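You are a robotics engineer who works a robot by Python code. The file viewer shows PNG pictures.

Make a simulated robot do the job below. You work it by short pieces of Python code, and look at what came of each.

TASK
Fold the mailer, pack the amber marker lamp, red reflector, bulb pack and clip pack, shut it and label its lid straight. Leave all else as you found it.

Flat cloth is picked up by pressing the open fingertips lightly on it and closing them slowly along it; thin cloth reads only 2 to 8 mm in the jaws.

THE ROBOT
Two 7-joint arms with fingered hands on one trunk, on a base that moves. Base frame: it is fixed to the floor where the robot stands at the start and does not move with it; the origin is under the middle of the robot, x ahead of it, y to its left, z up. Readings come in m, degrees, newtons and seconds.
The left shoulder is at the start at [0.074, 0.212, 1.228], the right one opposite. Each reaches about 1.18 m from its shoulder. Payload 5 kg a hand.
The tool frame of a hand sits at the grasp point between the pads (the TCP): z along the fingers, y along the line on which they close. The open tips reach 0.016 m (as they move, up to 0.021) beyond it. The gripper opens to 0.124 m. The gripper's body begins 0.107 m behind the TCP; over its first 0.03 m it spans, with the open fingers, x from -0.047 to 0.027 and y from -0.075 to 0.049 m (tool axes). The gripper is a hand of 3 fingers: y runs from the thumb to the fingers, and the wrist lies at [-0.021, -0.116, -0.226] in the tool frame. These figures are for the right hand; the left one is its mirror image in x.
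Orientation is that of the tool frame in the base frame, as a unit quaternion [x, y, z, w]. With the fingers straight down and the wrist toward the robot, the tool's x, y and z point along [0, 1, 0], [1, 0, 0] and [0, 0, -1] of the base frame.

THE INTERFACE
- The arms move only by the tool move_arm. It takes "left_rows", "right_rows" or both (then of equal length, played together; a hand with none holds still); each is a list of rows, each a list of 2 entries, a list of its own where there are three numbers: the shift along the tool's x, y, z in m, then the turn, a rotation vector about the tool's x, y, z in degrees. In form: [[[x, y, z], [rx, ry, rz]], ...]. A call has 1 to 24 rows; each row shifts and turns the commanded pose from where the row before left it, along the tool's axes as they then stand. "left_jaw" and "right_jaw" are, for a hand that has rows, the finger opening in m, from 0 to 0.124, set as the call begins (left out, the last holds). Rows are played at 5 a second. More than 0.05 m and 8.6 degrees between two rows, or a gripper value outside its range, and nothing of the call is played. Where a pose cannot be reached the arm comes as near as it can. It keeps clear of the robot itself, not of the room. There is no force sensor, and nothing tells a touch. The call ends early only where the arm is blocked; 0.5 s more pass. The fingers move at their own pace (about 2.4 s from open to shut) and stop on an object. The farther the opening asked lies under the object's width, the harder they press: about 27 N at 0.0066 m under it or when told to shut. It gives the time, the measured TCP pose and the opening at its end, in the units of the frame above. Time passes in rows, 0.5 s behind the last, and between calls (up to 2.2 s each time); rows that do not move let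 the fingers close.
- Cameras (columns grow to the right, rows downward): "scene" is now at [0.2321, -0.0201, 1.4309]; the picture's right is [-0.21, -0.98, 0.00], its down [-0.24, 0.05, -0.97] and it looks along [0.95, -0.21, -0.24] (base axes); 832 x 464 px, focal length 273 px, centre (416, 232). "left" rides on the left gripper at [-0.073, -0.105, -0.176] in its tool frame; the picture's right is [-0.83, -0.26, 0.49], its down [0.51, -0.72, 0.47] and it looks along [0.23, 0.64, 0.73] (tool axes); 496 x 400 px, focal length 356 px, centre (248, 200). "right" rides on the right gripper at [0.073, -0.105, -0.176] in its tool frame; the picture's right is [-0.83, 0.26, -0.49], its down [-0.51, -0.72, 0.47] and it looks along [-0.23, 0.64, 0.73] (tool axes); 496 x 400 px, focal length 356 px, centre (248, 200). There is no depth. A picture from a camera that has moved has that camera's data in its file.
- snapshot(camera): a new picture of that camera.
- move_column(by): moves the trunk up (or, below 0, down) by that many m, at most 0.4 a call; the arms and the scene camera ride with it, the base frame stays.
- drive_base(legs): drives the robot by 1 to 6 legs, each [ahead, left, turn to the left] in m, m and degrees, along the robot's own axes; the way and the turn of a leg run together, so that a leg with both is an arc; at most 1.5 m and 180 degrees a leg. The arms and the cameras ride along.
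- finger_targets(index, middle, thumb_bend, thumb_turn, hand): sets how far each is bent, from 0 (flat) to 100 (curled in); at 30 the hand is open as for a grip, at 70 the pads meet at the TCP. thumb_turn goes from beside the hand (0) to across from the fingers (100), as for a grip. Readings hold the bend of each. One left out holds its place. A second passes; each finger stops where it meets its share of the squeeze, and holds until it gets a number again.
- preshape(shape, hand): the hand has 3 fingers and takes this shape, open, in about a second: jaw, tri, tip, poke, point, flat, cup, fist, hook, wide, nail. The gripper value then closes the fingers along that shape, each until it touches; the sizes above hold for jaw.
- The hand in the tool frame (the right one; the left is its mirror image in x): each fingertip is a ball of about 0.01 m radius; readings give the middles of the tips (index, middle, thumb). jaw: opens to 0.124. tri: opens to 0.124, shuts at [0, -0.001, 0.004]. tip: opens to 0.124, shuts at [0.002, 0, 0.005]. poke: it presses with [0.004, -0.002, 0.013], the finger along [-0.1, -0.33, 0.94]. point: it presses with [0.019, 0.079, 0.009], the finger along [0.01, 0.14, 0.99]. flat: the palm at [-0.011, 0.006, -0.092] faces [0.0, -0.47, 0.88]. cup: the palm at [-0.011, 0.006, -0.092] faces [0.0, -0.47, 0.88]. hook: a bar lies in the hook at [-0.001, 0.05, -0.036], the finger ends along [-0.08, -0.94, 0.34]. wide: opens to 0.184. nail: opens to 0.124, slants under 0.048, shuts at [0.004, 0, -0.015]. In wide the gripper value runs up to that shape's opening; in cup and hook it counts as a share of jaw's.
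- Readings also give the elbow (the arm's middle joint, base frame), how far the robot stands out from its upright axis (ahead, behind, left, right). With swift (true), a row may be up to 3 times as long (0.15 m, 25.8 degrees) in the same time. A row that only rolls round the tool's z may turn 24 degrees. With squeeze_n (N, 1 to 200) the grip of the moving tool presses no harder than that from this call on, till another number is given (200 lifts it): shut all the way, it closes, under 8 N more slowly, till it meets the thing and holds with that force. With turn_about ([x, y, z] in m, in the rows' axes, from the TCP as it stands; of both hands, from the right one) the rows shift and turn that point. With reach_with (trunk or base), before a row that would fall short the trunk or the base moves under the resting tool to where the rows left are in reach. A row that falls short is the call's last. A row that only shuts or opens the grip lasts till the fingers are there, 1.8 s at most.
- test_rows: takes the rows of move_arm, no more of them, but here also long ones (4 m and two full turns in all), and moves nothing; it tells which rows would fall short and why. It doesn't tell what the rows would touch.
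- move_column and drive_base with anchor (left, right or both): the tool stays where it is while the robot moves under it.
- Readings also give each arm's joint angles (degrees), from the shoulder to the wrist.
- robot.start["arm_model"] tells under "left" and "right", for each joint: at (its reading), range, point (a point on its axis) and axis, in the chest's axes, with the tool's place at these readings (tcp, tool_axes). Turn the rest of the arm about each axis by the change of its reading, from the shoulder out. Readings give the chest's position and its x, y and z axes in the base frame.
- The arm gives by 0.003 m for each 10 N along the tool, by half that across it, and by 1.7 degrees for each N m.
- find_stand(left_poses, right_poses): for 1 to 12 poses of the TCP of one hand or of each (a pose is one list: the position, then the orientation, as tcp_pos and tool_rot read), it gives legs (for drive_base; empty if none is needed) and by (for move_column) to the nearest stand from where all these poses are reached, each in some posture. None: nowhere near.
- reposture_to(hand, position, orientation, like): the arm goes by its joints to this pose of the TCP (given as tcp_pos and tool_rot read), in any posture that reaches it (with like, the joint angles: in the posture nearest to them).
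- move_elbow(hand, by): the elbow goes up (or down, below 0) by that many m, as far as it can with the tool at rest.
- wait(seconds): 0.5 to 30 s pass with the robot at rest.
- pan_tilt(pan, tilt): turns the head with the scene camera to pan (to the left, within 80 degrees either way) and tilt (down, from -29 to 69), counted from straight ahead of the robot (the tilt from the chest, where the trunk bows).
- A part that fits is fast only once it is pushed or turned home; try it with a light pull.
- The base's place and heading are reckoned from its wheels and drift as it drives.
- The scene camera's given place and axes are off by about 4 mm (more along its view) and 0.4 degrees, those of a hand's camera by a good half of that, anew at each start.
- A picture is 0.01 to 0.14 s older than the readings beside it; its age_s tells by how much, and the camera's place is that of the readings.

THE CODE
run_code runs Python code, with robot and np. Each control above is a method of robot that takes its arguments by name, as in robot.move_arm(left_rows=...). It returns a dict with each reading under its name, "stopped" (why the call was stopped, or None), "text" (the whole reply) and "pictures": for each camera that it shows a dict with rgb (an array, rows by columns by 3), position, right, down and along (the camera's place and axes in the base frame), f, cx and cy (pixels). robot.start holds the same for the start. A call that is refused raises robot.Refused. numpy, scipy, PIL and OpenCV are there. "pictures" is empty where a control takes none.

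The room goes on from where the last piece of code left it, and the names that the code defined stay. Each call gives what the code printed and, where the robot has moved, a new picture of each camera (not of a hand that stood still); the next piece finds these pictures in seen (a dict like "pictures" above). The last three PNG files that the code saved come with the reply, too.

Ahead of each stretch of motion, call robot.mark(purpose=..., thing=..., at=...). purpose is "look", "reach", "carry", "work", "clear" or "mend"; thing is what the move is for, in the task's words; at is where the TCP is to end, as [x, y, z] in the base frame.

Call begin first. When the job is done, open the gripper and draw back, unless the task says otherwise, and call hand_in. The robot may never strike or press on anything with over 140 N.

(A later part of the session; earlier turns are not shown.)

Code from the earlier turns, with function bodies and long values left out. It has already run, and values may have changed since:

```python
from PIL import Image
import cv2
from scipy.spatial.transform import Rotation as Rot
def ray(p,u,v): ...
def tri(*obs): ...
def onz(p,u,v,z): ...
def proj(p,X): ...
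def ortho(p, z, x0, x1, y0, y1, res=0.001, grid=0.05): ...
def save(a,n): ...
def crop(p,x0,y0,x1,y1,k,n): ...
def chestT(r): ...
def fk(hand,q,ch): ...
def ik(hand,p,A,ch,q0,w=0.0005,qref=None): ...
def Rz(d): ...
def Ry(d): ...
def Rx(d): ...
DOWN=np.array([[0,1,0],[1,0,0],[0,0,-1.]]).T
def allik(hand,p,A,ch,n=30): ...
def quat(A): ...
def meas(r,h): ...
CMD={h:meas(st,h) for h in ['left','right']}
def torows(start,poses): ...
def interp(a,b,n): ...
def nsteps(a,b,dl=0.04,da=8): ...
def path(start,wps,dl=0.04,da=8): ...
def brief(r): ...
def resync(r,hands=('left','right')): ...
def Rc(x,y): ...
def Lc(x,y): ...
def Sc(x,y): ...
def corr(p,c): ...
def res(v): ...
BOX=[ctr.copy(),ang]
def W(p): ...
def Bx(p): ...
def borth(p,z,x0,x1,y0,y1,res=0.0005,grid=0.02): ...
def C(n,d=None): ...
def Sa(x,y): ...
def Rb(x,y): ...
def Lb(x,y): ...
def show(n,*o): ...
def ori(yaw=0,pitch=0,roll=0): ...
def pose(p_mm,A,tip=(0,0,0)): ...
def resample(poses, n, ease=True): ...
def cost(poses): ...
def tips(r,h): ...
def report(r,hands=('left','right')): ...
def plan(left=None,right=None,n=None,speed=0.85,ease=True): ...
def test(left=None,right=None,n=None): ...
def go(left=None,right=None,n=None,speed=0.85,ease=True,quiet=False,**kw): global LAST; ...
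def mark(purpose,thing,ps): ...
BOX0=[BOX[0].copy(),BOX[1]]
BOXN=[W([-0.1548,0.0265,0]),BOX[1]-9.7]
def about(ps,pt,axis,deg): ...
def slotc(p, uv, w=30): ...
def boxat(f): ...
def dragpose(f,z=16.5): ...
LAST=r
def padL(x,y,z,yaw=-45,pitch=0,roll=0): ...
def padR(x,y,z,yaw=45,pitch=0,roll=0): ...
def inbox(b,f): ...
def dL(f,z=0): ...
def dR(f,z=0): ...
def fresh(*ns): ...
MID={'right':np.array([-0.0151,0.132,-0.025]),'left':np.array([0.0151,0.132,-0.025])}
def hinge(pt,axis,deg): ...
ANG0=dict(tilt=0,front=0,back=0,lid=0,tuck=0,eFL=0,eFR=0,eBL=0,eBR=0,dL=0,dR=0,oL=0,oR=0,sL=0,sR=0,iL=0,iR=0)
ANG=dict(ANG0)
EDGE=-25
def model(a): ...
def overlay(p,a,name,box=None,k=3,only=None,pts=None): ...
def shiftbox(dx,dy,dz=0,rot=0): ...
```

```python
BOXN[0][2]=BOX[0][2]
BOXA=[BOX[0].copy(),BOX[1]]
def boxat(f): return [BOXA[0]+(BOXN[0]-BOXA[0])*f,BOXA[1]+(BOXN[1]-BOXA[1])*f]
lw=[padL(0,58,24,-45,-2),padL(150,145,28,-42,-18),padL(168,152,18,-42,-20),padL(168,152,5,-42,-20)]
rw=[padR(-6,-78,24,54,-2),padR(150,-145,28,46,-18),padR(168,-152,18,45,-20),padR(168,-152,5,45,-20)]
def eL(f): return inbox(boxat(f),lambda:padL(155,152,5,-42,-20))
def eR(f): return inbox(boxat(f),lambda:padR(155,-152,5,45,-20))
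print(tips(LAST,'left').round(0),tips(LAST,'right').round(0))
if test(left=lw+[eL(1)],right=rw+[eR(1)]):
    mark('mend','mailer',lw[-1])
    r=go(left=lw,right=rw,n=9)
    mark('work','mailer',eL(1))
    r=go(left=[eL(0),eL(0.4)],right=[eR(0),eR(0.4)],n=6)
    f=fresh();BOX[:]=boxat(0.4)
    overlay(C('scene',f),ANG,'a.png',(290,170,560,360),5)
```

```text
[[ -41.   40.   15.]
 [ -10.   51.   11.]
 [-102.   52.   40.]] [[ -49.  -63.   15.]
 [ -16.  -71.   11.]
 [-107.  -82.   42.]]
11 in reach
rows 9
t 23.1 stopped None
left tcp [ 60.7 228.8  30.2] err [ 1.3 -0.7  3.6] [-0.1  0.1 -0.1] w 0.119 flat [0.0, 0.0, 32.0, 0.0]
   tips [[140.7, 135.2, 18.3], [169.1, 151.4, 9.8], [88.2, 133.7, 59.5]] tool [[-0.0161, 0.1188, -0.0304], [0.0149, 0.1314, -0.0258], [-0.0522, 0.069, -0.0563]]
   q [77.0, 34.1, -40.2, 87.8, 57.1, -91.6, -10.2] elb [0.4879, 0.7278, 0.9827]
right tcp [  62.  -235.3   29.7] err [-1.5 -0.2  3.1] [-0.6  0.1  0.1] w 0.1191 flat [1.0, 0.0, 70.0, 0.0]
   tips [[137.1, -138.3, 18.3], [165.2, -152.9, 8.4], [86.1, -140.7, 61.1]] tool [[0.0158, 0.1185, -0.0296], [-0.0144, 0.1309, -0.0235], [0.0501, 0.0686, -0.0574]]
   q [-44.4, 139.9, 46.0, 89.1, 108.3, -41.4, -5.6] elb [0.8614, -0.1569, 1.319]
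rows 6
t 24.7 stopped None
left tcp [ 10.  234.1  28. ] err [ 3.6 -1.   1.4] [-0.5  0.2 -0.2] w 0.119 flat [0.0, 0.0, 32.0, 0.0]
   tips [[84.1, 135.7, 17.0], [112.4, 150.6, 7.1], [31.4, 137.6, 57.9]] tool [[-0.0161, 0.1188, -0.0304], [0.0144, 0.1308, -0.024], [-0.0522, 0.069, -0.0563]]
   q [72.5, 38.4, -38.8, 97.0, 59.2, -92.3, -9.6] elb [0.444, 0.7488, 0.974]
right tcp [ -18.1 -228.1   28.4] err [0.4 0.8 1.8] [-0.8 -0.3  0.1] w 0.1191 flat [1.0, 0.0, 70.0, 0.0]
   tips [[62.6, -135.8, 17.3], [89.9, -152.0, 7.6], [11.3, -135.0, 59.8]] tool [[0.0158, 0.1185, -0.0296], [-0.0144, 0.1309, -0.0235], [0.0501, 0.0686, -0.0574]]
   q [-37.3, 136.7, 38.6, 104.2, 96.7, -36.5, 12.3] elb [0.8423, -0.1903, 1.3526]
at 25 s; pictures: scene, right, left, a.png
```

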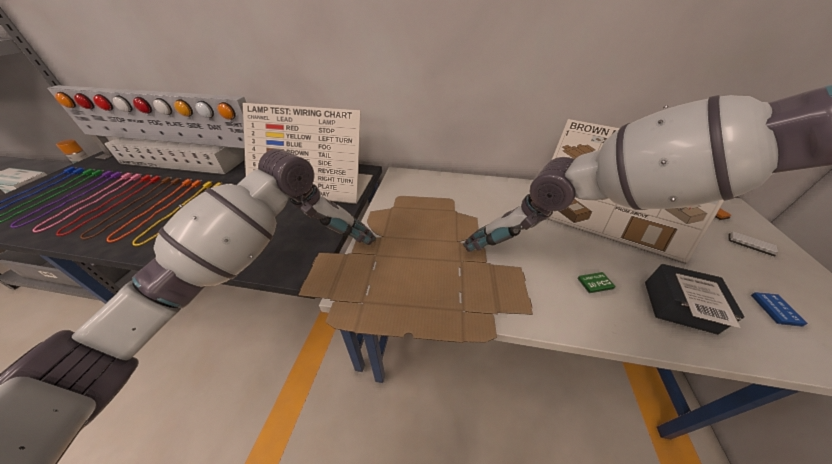

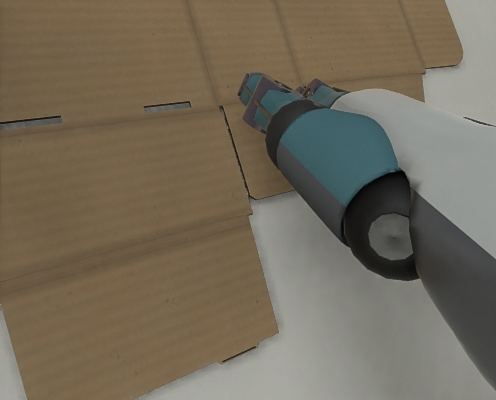

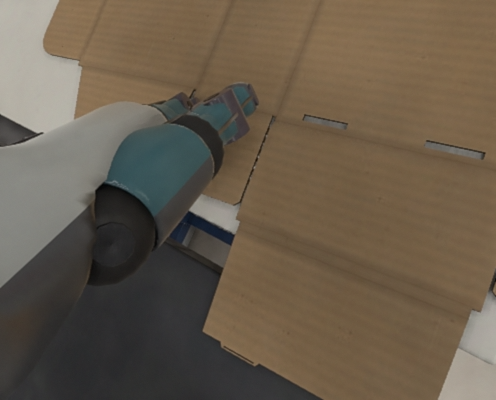

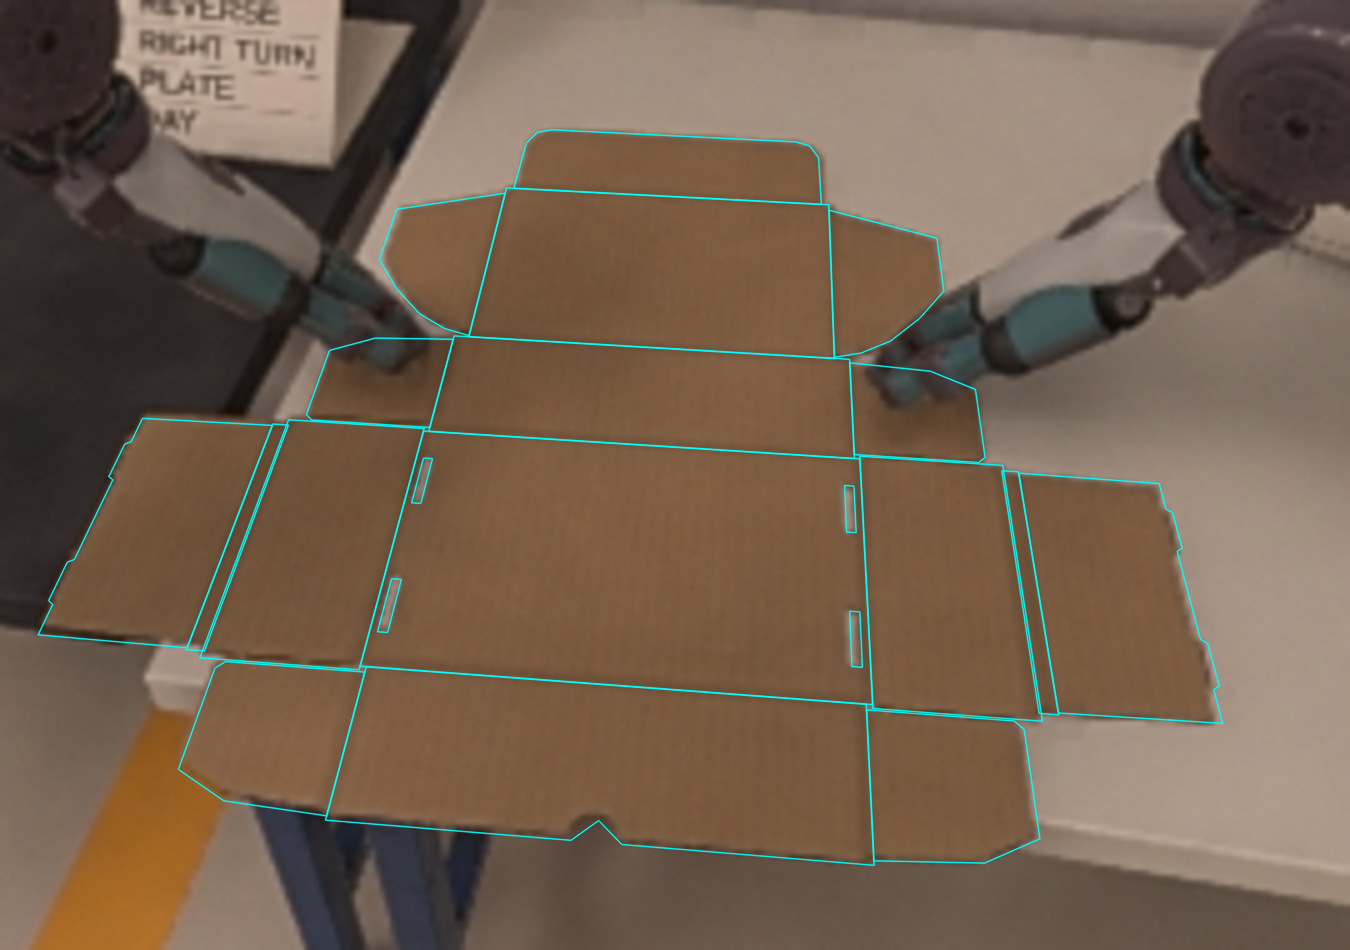

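```python
mark('work','mailer',eL(1))
r=go(left=[eL(1)],right=[eR(1)],n=7)
f=fresh();BOX[:]=boxat(1)
overlay(C('scene',f),ANG,'a.png',(270,180,570,410),5,pts=[(-25,y,-2) for y in (-420,-360,-300)])
overlay(C('right',f),ANG,'b.png',k=2,pts=[(-25,y,-2) for y in (-420,-360,-300)]);overlay(C('left',f),ANG,'c.png',k=2)
```

```text
rows 7
t 26.5 stopped None
left tcp [-11.4 232.9  29.6] err [2.9 0.6 3. ] [-0.7  0.4 -0.1] w 0.119 flat [0.0, 0.0, 32.0, 0.0]
   tips [[59.4, 132.1, 19.0], [88.2, 146.0, 9.2], [6.6, 135.8, 59.7]] tool [[-0.0161, 0.1188, -0.0304], [0.0144, 0.1308, -0.024], [-0.0522, 0.069, -0.0563]]
   q [67.7, 43.5, -37.2, 106.5, 62.3, -92.4, -10.8] elb [0.3993, 0.7671, 0.9691]
right tcp [ -52.8 -230.1   26.5] err [ 1.   0.4 -0.1] [-0.9 -0.3  0.3] w 0.1191 flat [1.0, 0.0, 70.0, 0.0]
   tips [[31.1, -140.6, 15.6], [57.9, -157.8, 6.0], [-20.3, -138.1, 58.0]] tool [[0.0158, 0.1185, -0.0296], [-0.0144, 0.1309, -0.0235], [0.0501, 0.0686, -0.0574]]
   q [-31.3, 133.0, 32.4, 120.9, 77.4, -36.1, 38.6] elb [0.8189, -0.2227, 1.3724]
at 26 s; pictures: scene, right, left, a.png, b.png, c.png
```

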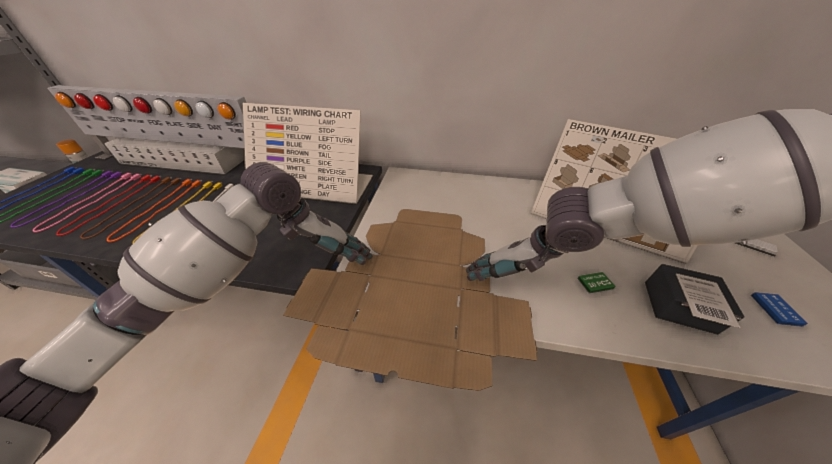

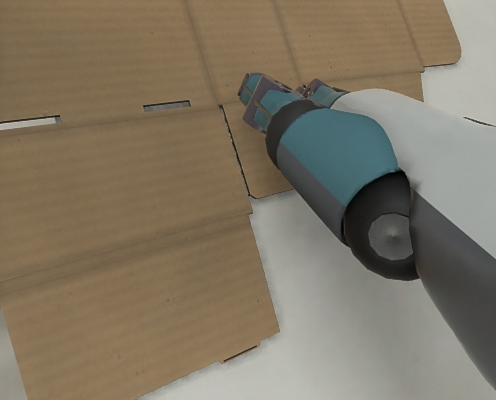

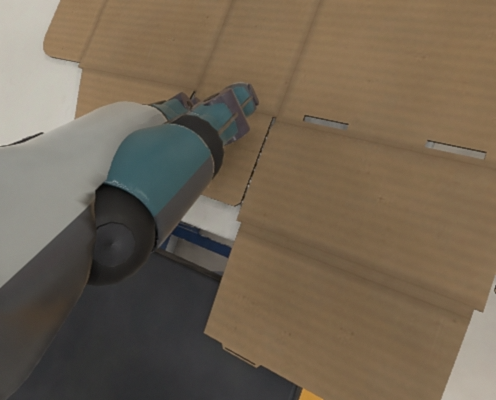

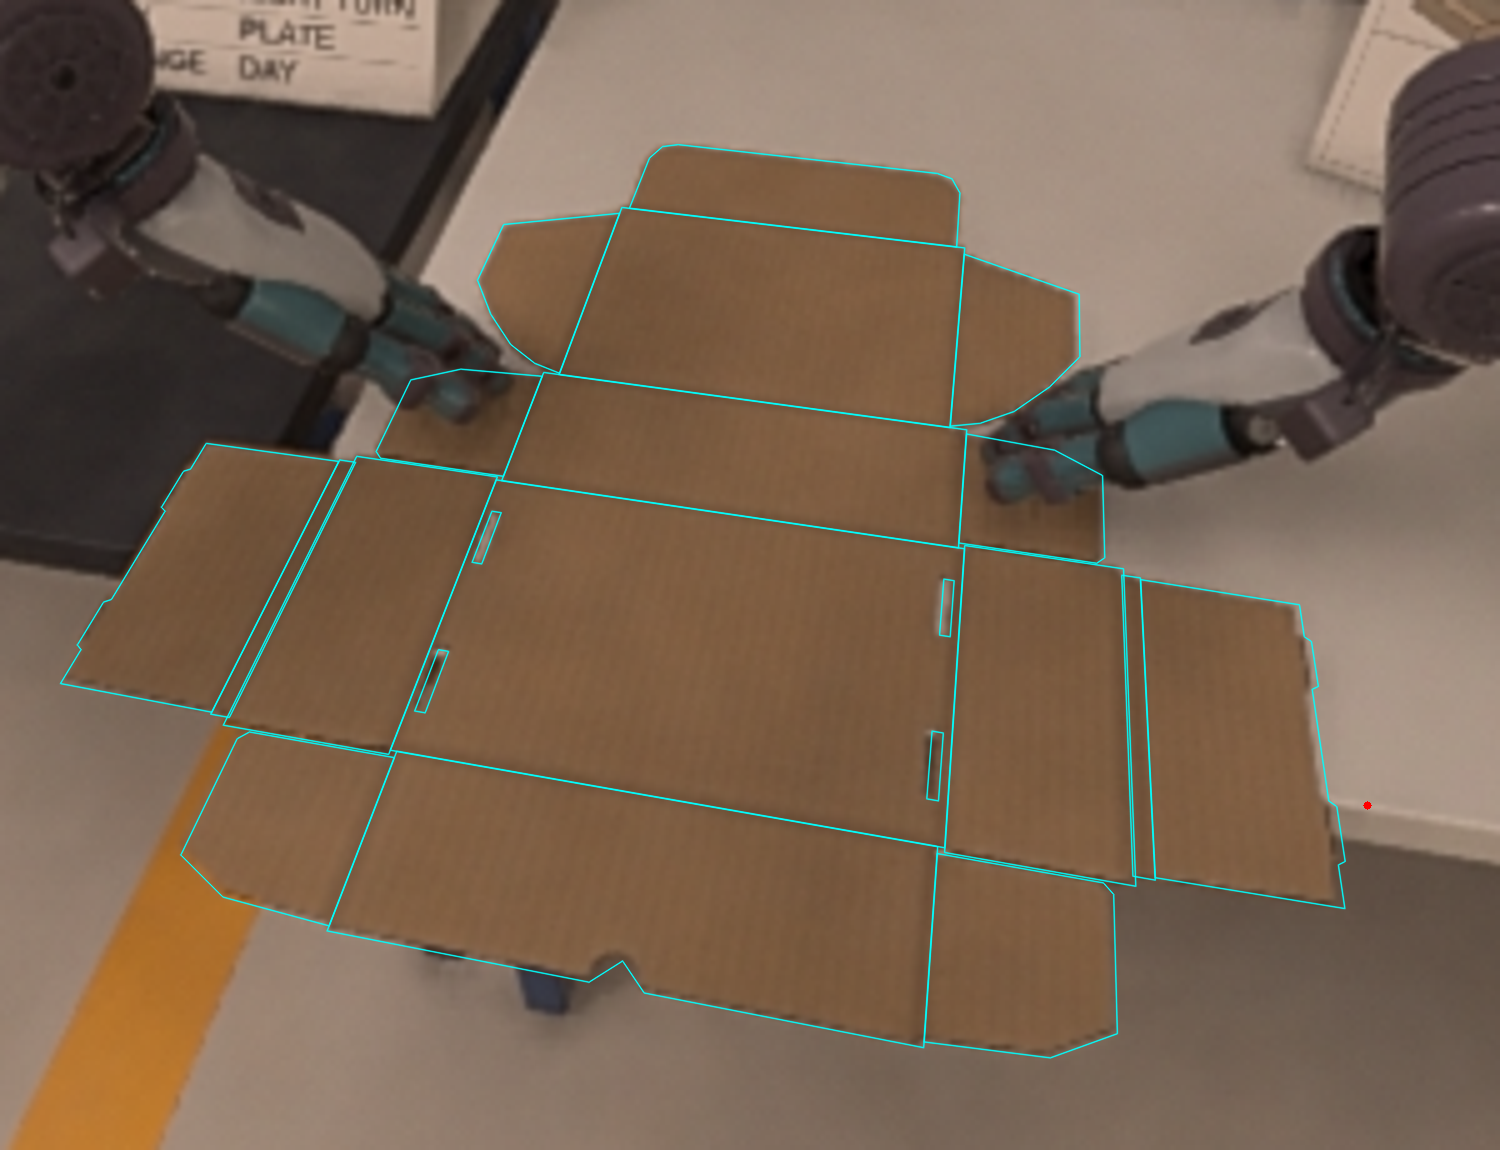

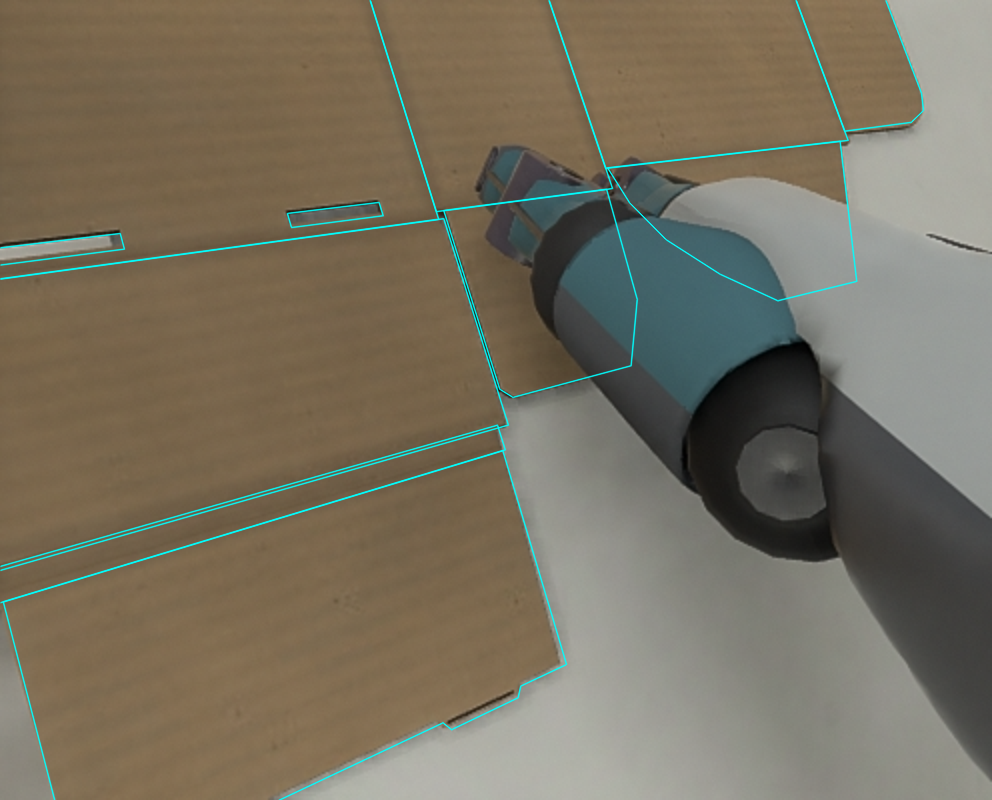

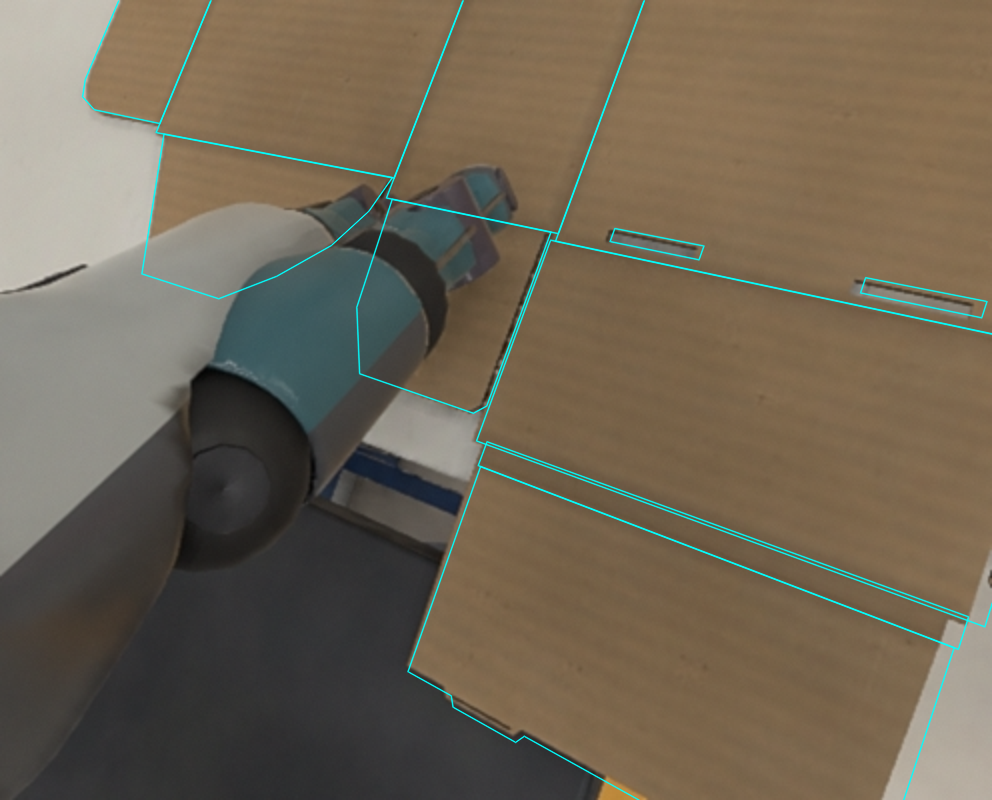

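```python
shiftbox(1.5,1,0,0)
EDGE=-29
lw=[padL(152,150,24,-43,-19),padL(60,110,32,-52,-10),padL(-55,45,26,-60,0),padL(-63,40,12,-60,0),padL(-64.5,40,2,-60,0),padL(-65.5,40,-6,-60,0)]
rw=[padR(160,-156,24,47,-19),padR(205,-205,30,70,-8),padR(250,-215,22,88,2),padR(250,-205,17,88,3)]
if test(left=lw,right=rw):
    mark('reach','mailer',lw[3])
    r=go(left=lw[:4],right=rw,n=9)
    mark('work','mailer',lw[-1])
    r=go(left=lw[4:],n=4)
    f=fresh()
    ANG.update(tilt=25,back=-15)
    overlay(C('scene',f),ANG,'a.png',(270,170,570,410),5)
    overlay(C('right',f),ANG,'b.png',k=3)
```

```text
9 in reach
rows 9
t 29.4 stopped None
left tcp [-140.6  148.5  -12.1] err [1.5 1.7 0.9] [0.1 0.  0.1] w 0.119 flat [0.0, 0.0, 32.0, 0.0]
   tips [[-96.3, 37.8, 17.9], [-63.0, 42.2, 11.7], [-151.5, 62.5, 44.0]] tool [[-0.0167, 0.118, -0.0302], [0.0144, 0.1308, -0.024], [-0.0522, 0.069, -0.0563]]
   q [37.2, 60.0, -26.4, 133.0, 71.5, -64.9, -22.7] elb [0.1939, 0.7891, 0.9802]
right tcp [ 229.7 -335.9  -12.6] err [-0.6 -1.   2.3] [ 0.  0. -0.] w 0.1191 flat [1.0, 0.0, 70.0, 0.0]
   tips [[217.9, -218.6, 23.2], [248.6, -207.0, 17.7], [181.1, -268.3, 48.7]] tool [[0.0158, 0.1185, -0.0296], [-0.0144, 0.1309, -0.0235], [0.0509, 0.069, -0.0577]]
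   q [-60.4, 122.7, 62.1, 80.3, 140.8, -48.8, -82.3] elb [0.816, -0.2799, 1.2179]
rows 4
t 30.7 stopped None
left tcp [-143.5  147.2  -29. ] err [1.1 0.4 2. ] [-0.7  0.1 -0. ] w 0.119 flat [0.0, 0.0, 32.0, 0.0]
   tips [[-99.2, 36.9, 2.5], [-62.9, 39.1, 0.6], [-154.6, 61.8, 28.0]] tool [[-0.0167, 0.118, -0.0302], [0.0158, 0.1342, -0.028], [-0.0522, 0.069, -0.0563]]
   q [35.2, 59.9, -26.7, 132.2, 70.4, -62.5, -24.0] elb [0.1879, 0.7854, 0.9814]
at 31 s; pictures: scene, right, left, a.png, b.png
```

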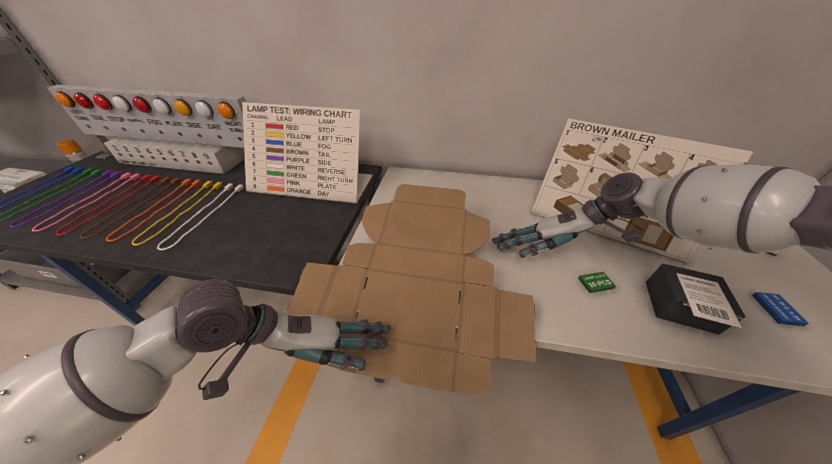

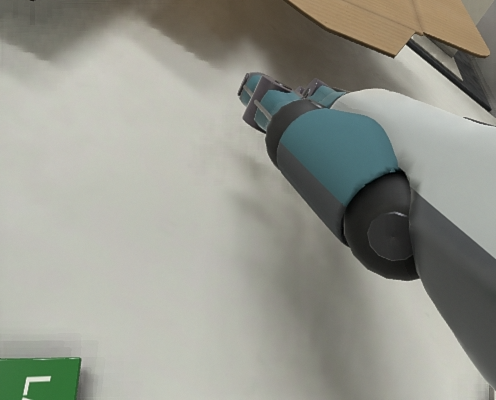

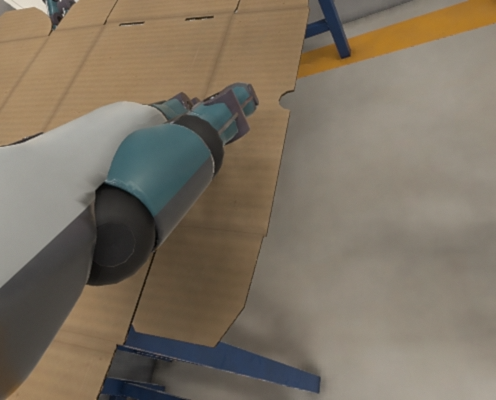

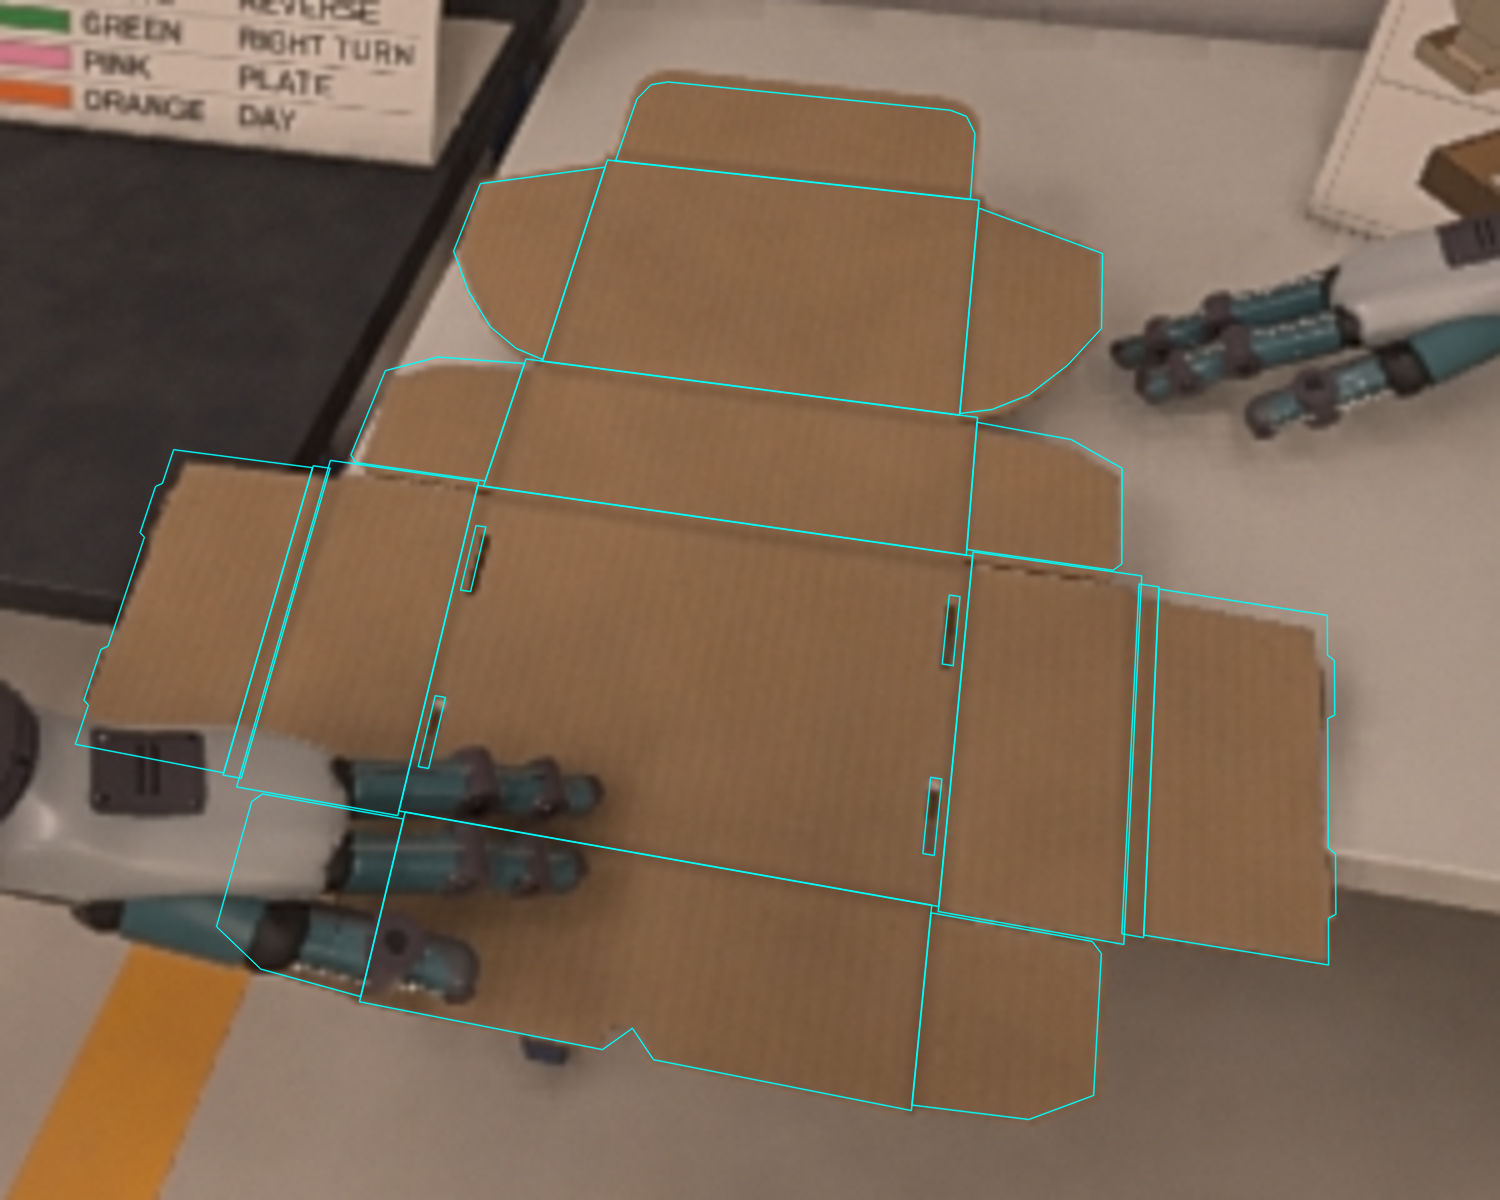

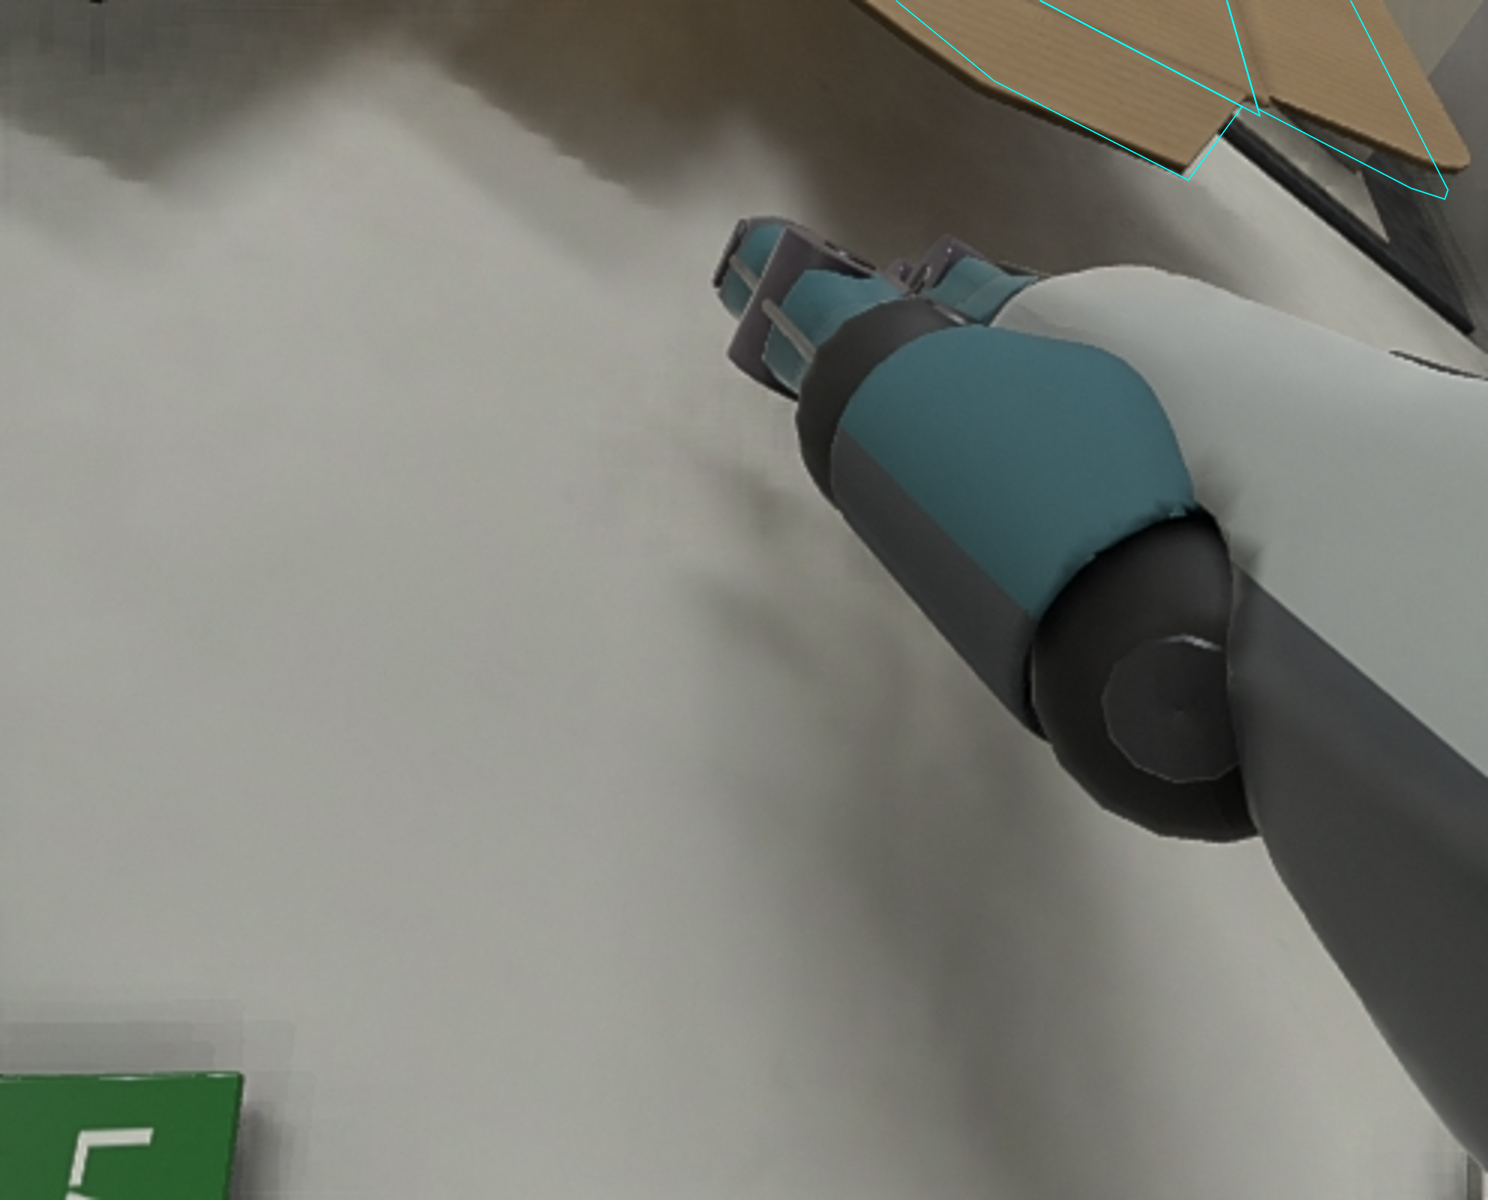

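```python
from matplotlib.path import Path as MPath
```

```text
Traceback (most recent call last):
  File "code28", line 2, in <module>
    from matplotlib.path import Path as MPath
ModuleNotFoundError: No module named 'matplotlib'
at 31 s; pictures: none, as the robot has not moved
```

```python
IDX={'right':np.array([0.0158,0.1185,-0.0296]),'left':np.array([-0.0158,0.1185,-0.0296])}
FLAT={'mid':([-0.015,0.132,-0.025],[-0.014,0.048,-0.070],0.010,0.012),'idx':([0.016,0.1185,-0.0296],[0.012,0.042,-0.071],0.010,0.012),
 'thumb':([0.051,0.069,-0.057],[0.025,-0.035,-0.112],0.012,0.021),
 'palmA':([-0.017,0.04,-0.075],[-0.019,-0.055,-0.15],0.017,0.022),'palmB':([0.012,0.035,-0.078],[0.0,-0.055,-0.15],0.016,0.022),
 'wrist':([-0.021,-0.075,-0.172],[-0.021,-0.116,-0.226],0.042,0.058),'cam':([0.075,-0.108,-0.18],[0.078,-0.118,-0.192],0.02,0.02)}
def hpts(ps,hand,shape=FLAT):
    out={}
    for n,(a,b,r0,r1) in shape.items():
        t=np.linspace(0,1,12)[:,None];P=np.array(a)*(1-t)+np.array(b)*t
        if hand=='left': P=P*[-1,1,1]
        Pw=P@ps[1].T+ps[0]
        out[n]=((Pw-BOX[0])@Rz(BOX[1])*1000,(r0+(r1-r0)*t[:,0])*1000)
    return out
def pdist(P,poly):
    n=np.cross(poly[1]-poly[0],poly[-1]-poly[0])
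    if np.linalg.norm(n)<1e-6: n=np.cross(poly[2]-poly[0],poly[-1]-poly[0])
    n/=np.linalg.norm(n);u=poly[1]-poly[0];u/=np.linalg.norm(u);v=np.cross(n,u)
    c=np.stack([(poly-poly[0])@u,(poly-poly[0])@v],1).astype(np.float32);Q=P-poly[0]
    d2=np.array([max(0,-cv2.pointPolygonTest(c,(float(q@u),float(q@v)),True)) for q in Q])
    return np.hypot(d2,Q@n)
def clear(ps,hand,a,shape=FLAT,thr=12,skip=()):
    M=model(a);H=hpts(ps,hand,shape);out=[]
    for hn,(P,r_) in H.items():
        on=P[:,0]>EDGE-r_
        if on.any():
            dz=np.where(P[:,0]>EDGE,P[:,2]+2,np.hypot(np.maximum(P[:,2]+2,0),EDGE-P[:,0]));d=(dz-r_)[on].min()
            if d<thr: out.append((round(d),hn,'table'))
        for n,poly in M.items():
            if n.startswith('slot') or n in skip: continue
            d=(pdist(P,poly)-r_).min()
            if d<thr: out.append((round(d),hn,n))
    return sorted(out)
def idxR(x,y,z,yaw=90,pitch=0,roll=0): return pose([x,y,z],ori(yaw,pitch,roll),IDX['right'])
def backpush(th,r,y,yaw,pitch,off=12):
    c,s=np.cos(np.radians(th)),np.sin(np.radians(th))
    return idxR(77+r*c+off*s,y,r*s-off*c,yaw,pitch)
a=dict(ANG0,tilt=17.5,back=-3.5)
print(clear(idxR(208,-100,24,92,12),'right',a))
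SW=[(22,132,-100,92,22),(35,132,-100,94,28),(50,128,-100,97,28),(65,120,-100,100,28),(80,110,-100,102,28),(95,100,-100,102,28),(110,90,-100,102,28),(125,82,-100,102,28)]
hold=padL(35,-25,10,-60,0)
for th,r_,y,yw,pt in SW:
    a=dict(ANG0,back=th)
    print(th,clear(backpush(th,r_,y,yw,pt),'right',a),'| L',clear(hold,'left',a,skip=('base',),thr=15))
test(right=[idxR(208,-100,24,92,12)]+[backpush(*s) for s in SW])
```

```text
[(2, 'palmB', 'dR'), (5, 'palmA', 'dR'), (5, 'thumb', 'dR'), (7, 'idx', 'dR')]
22 [(-6, 'idx', 'dR'), (-3, 'thumb', 'dR'), (-1, 'palmA', 'dR'), (0, 'palmB', 'dR'), (1, 'idx', 'lid'), (2, 'mid', 'dR'), (10, 'mid', 'lid')] | L [(2, 'mid', 'table'), (7, 'idx', 'table')]
35 [(-4, 'thumb', 'dR'), (2, 'idx', 'dR'), (2, 'idx', 'lid'), (6, 'palmB', 'dR')] | L [(2, 'mid', 'table'), (7, 'idx', 'table')]
50 [(-1, 'thumb', 'dR'), (2, 'idx', 'lid'), (3, 'idx', 'dR'), (11, 'palmB', 'dR')] | L [(2, 'mid', 'table'), (7, 'idx', 'table')]
65 [(0, 'thumb', 'dR'), (2, 'idx', 'lid'), (3, 'idx', 'dR')] | L [(2, 'mid', 'table'), (7, 'idx', 'table')]
80 [(1, 'thumb', 'dR'), (2, 'idx', 'lid'), (4, 'idx', 'dR')] | L [(2, 'mid', 'table'), (7, 'idx', 'table')]
95 [(2, 'idx', 'lid'), (3, 'thumb', 'dR'), (4, 'idx', 'dR')] | L [(2, 'mid', 'table'), (7, 'idx', 'table')]
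110 [(2, 'idx', 'lid'), (4, 'idx', 'dR'), (4, 'thumb', 'dR'), (6, 'idx', 'back'), (10, 'idx', 'eBR')] | L [(2, 'mid', 'table'), (7, 'idx', 'table')]
125 [(2, 'idx', 'back'), (2, 'idx', 'lid'), (4, 'idx', 'dR'), (4, 'thumb', 'dR'), (6, 'idx', 'eBR'), (9, 'thumb', 'eBR')] | L [(-19, 'wrist', 'dL'), (2, 'mid', 'table'), (7, 'idx', 'table'), (9, 'palmA', 'dL'), (11, 'wrist', 'lid'), (12, 'palmA', 'lid')]
11 ['right hand would fall short: row 6 (row 6: joint 1, 5 at its end (1 is at the shoulder); short by 0.017 m and 6.0 degrees; another posture of the arm reaches the last pose; with reach_with the robot looks for a place from which the rows are in reach)', 'right fingertips at the last pose, as now bent (base frame): [[0.869, 0.282, 0.895], [0.892, 0.307, 0.896], [0.857, 0.217, 0.896]]']
at 31 s; pictures: scene
```

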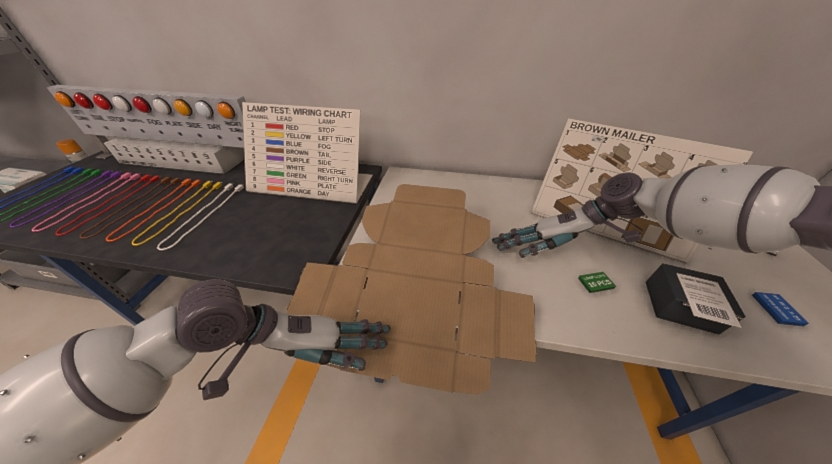

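```python
import io,contextlib
def qt(left=None,right=None,n=None):
    P,n=plan(left,right,n)
    if n>24: P,n=plan(left,right,24)
    t=robot.test_rows(**{h+'_rows':torows(CMD[h],p) for h,p in P.items()})
    return n,('ok' if 'short' not in t['text'] else ' / '.join(l[:170] for l in t['text'].split('\n') if 'short' in l))
for yw,pt in [(100,10),(100,0),(95,15),(92,28),(90,20),(85,28),(105,-10)]:
    sw=[(th,r_,y,min(yw,yy+5),min(pt,pp)) for th,r_,y,yy,pp in SW]
    print(yw,pt,qt(right=[idxR(208,-100,24,min(yw,92),min(pt,12))]+[backpush(*s) for s in sw],n=20))
ch=chestT(LAST)
for nm,ps in [('sweep65',backpush(*SW[3])),('sweep110',backpush(*SW[6])),('front',padR(-135,-40,-15,35,33)),('wing',padR(-50,-250,-15,20,30))]:
    print(nm)
    for q,e in allik('right',ps[0],ps[1],ch,16): print('  ',q.round(0),e.round(2))
```

```text
100 10 (20, 'ok')
100 0 (20, 'ok')
95 15 (20, 'ok')
92 28 (20, 'right hand would fall short: row 10, 11 (row 10: joint 1, 5 at its end (1 is at the shoulder); short by 0.007 m and 3.0 degrees; another posture of the arm reaches the la')
90 20 (20, 'ok')
85 28 (20, 'right hand would fall short: row 10, 11 (row 10: joint 1, 5 at its end (1 is at the shoulder); short by 0.007 m and 3.0 degrees; another posture of the arm reaches the la')
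105 -10 (20, 'ok')
sweep65
   [  58.    7.   15.   84.   71. -115.  -73.] [0.69 0.01 0.83]
   [  56.   21.   -0.   84.   87. -101.  -70.] [ 0.7  -0.09  0.85]
   [ 68.  47. -42.  84. -60.  71. 103.] [ 0.76 -0.24  0.98]
   [ 74.  51. -52.  84. -53.  67. 100.] [ 0.77 -0.26  1.02]
   [ 76.  52. -56.  84. -50.  65.  98.] [ 0.77 -0.26  1.03]
   [ 82.  53. -64.  84. 135. -62. -85.] [ 0.78 -0.27  1.05]
   [ 95.  56. -85.  84. -32.  57.  87.] [ 0.8  -0.27  1.11]
   [132.  -6. 147.  84.  91.  99.  22.] [0.84 0.18 1.32]
sweep110
   [  47.   17.    5.   96.   85. -105.  -68.] [ 0.64 -0.09  0.81]
   [ 47.  26.  -4.  96.  93. -95. -68.] [ 0.65 -0.15  0.83]
   [ 53.  44. -25.  96. 111. -76. -72.] [ 0.69 -0.25  0.92]
   [ 54.  46. -28.  96. -67.  74. 107.] [ 0.7  -0.26  0.93]
   [ 85.  61. -77.  96. -39.  54.  91.] [ 0.76 -0.31  1.09]
   [ 105.   61. -103.   96.  -23.   48.   79.] [ 0.79 -0.3   1.16]
   [123. -20. 130.  96. 104. 115.  13.] [0.79 0.28 1.25]
   [ -47.  132.   33.   96. -164.  -47. -130.] [ 0.84 -0.22  1.29]
   [-46. 133.  31.  96.  18.  47.  48.] [ 0.84 -0.22  1.29]
   [-42. 138.  22.  96.  30.  50.  39.] [ 0.85 -0.18  1.32]
front
   [  -6.   36.  -37.  137.  132.   31. -125.] [ 0.31 -0.33  0.88]
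   [  -6.   36.  -37.  137.  132.   31. -125.] [ 0.31 -0.33  0.88]
   [-19.  13. -19. 137.   2. -19.  -7.] [ 0.14 -0.21  0.89]
   [-21.   8. -16. 137.  17. -20. -25.] [ 0.12 -0.18  0.89]
   [ 31.  53. -80. 137. -58. -59.  83.] [ 0.56 -0.34  0.91]
   [ 38.  53. -87. 137. -58. -62.  86.] [ 0.59 -0.33  0.92]
   [ 45.  53. -95. 137. 122.  66. -92.] [ 0.62 -0.32  0.92]
   [ 48.  53. -99. 137. 122.  68. -90.] [ 0.63 -0.31  0.93]
   [-25. -23.  -1. 137.  55. -41. -80.] [0.04 0.05 0.94]
   [ -25.  -23.   -1.  137. -125.   41.  100.] [0.04 0.05 0.94]
   [ -25.  -23.   -1.  137. -125.   41.  100.] [0.04 0.05 0.94]
wing
   [-22.  13.   5. 139.  21. -22. -10.] [ 0.14 -0.23  0.9 ]
   [-22.  23.   0. 139.  -5. -21.  22.] [ 0.18 -0.3   0.92]
   [-22.  26.  -1. 139. -13. -21.  31.] [ 0.2  -0.32  0.93]
   [ 10.  71. -53. 139. 123.  56. -79.] [ 0.53 -0.44  1.05]
   [ 24.  73. -68. 139. 123.  61. -76.] [ 0.57 -0.43  1.06]
   [  94.   64. -147.  139.  -54.  -83.  120.] [ 0.74 -0.34  1.11]
   [  94.   64. -147.  139.  -54.  -83.  120.] [ 0.74 -0.34  1.11]
at 31 s; pictures: scene
```

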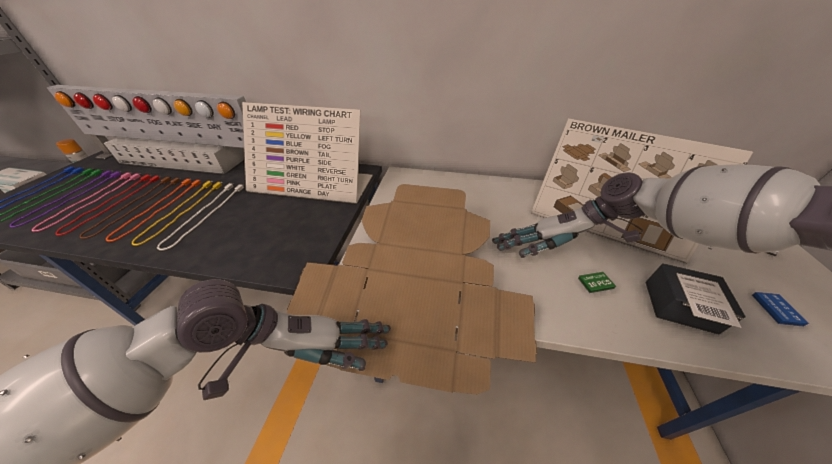

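```python
def fori(hand,yaw,elev,roll=0):
    s=-1 if hand=='right' else 1
    return Rz(BOX[1]+yaw)@Ry(-elev)@Rx(s*roll)@Ry(-28.1)@DOWN
def fp(hand,p,yaw,elev,roll=0,tip='mid'): return pose(p,fori(hand,yaw,elev,roll),(MID if tip=='mid' else IDX)[hand])
def bp(th,r,y,yaw,elev,roll,off=12):
    c,s=np.cos(np.radians(th)),np.sin(np.radians(th))
    return fp('right',[77+r*c+off*s,y,r*s-off*c],yaw,elev,roll,'idx')
SW=[(20,132,-100,92,-12,5),(35,130,-100,96,-12,18),(50,124,-100,100,-14,30),(65,117,-100,103,-16,40),(80,110,-100,104,-18,45),(95,102,-100,104,-18,50),(110,96,-100,104,-18,50),(120,92,-100,104,-18,50)]
hold=padL(30,-25,10,-45,5)
for s_ in SW:
    a=dict(ANG0,back=s_[0])
    print(s_[0],clear(bp(*s_),'right',a),'| L',clear(hold,'left',a,skip=('base',),thr=25)[:4])
ins=fp('right',[208,-100,24],92,-16,0,'idx')
print(qt(right=[ins]+[bp(*s_) for s_ in SW],n=20))
print(qt(left=[padL(-63,40,15,-60,0),padL(-20,0,45,-50,3),hold]))
```

```text
20 [(-11, 'idx', 'dR'), (-11, 'palmA', 'dR'), (-9, 'mid', 'dR'), (-2, 'thumb', 'dR'), (0, 'idx', 'lid'), (0, 'palmB', 'dR'), (5, 'mid', 'lid')] | L [(2, 'mid', 'table'), (5, 'idx', 'table')]
35 [(-8, 'idx', 'dR'), (-8, 'palmA', 'dR'), (-5, 'thumb', 'dR'), (-3, 'mid', 'dR'), (-3, 'palmB', 'dR'), (1, 'idx', 'lid'), (6, 'mid', 'lid')] | L [(2, 'mid', 'table'), (5, 'idx', 'table')]
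50 [(-5, 'thumb', 'dR'), (-3, 'palmB', 'dR'), (-1, 'idx', 'dR'), (0, 'palmA', 'dR'), (2, 'idx', 'lid'), (5, 'mid', 'dR'), (8, 'mid', 'lid')] | L [(2, 'mid', 'table'), (5, 'idx', 'table')]
65 [(-2, 'thumb', 'dR'), (2, 'idx', 'lid'), (3, 'idx', 'dR'), (4, 'palmB', 'dR'), (10, 'mid', 'lid'), (11, 'palmA', 'dR')] | L [(2, 'mid', 'table'), (5, 'idx', 'table')]
80 [(1, 'thumb', 'dR'), (2, 'idx', 'lid'), (4, 'idx', 'dR')] | L [(2, 'mid', 'table'), (5, 'idx', 'table')]
95 [(2, 'idx', 'lid'), (4, 'idx', 'dR'), (6, 'thumb', 'dR'), (10, 'thumb', 'eBR')] | L [(2, 'mid', 'table'), (5, 'idx', 'table')]
110 [(2, 'idx', 'lid'), (5, 'idx', 'dR'), (7, 'thumb', 'eBR'), (8, 'thumb', 'dR'), (11, 'idx', 'back')] | L [(2, 'mid', 'table'), (5, 'idx', 'table')]
120 [(2, 'idx', 'lid'), (4, 'thumb', 'eBR'), (5, 'idx', 'dR'), (8, 'idx', 'back'), (10, 'thumb', 'dR')] | L [(2, 'mid', 'table'), (5, 'idx', 'table')]
(20, 'ok')
(5, 'ok')
at 31 s; pictures: scene
```

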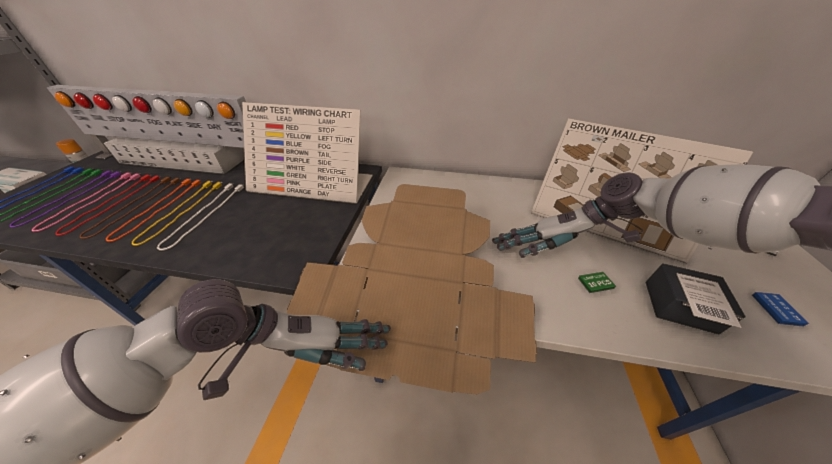

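```python
mark('reach','mailer lid',ins)
r=go(right=[ins],n=4,quiet=True)
hold=padL(30,-25,0,-45,5)
mark('work','mailer',hold)
r=go(left=[padL(-62,40,20,-59,0),padL(-25,10,44,-53,2),padL(25,-22,46,-46,5),padL(30,-25,28,-45,5),hold],n=8)
report(r,['right'])
f=fresh();ANG=dict(ANG0,back=20)
overlay(C('scene',f),ANG,'a.png',(270,150,570,410),5)
```

```text
rows 8
t 34.1 stopped None
left tcp [-69.7  55.  -30.9] err [ 2.4 -0.7  5.5] [-1.8  0.2 -0.1] w 0.0003 flat [0.0, 0.0, 32.0, 0.0]
   tips [[0.3, -37.4, 13.4], [33.2, -25.2, 14.4], [-62.9, -25.8, 33.0]] tool [[-0.0159, 0.1193, -0.0304], [0.016, 0.134, -0.0295], [-0.0522, 0.069, -0.0563]]
   q [39.8, 44.0, -32.2, 131.0, 48.6, -64.8, -3.6] elb [0.2559, 0.7174, 0.8834]
t 34.1 stopped None
right tcp [ 226.8 -209.8  -31.4] err [-0.8 -0.7 -1.6] [-0.1 -0.   0.2] w 0.1191 flat [0.0, 0.0, 70.0, 0.0]
   tips [[207.6, -100.8, 22.7], [237.3, -86.4, 19.3], [174.2, -156.2, 39.7]] tool [[0.0158, 0.1185, -0.0296], [-0.0144, 0.1309, -0.0235], [0.0509, 0.069, -0.0577]]
   q [-66.6, 130.2, 66.6, 79.1, 150.4, -44.5, -88.9] elb [0.845, -0.221, 1.1832]
at 34 s; pictures: scene, right, left, a.png
```

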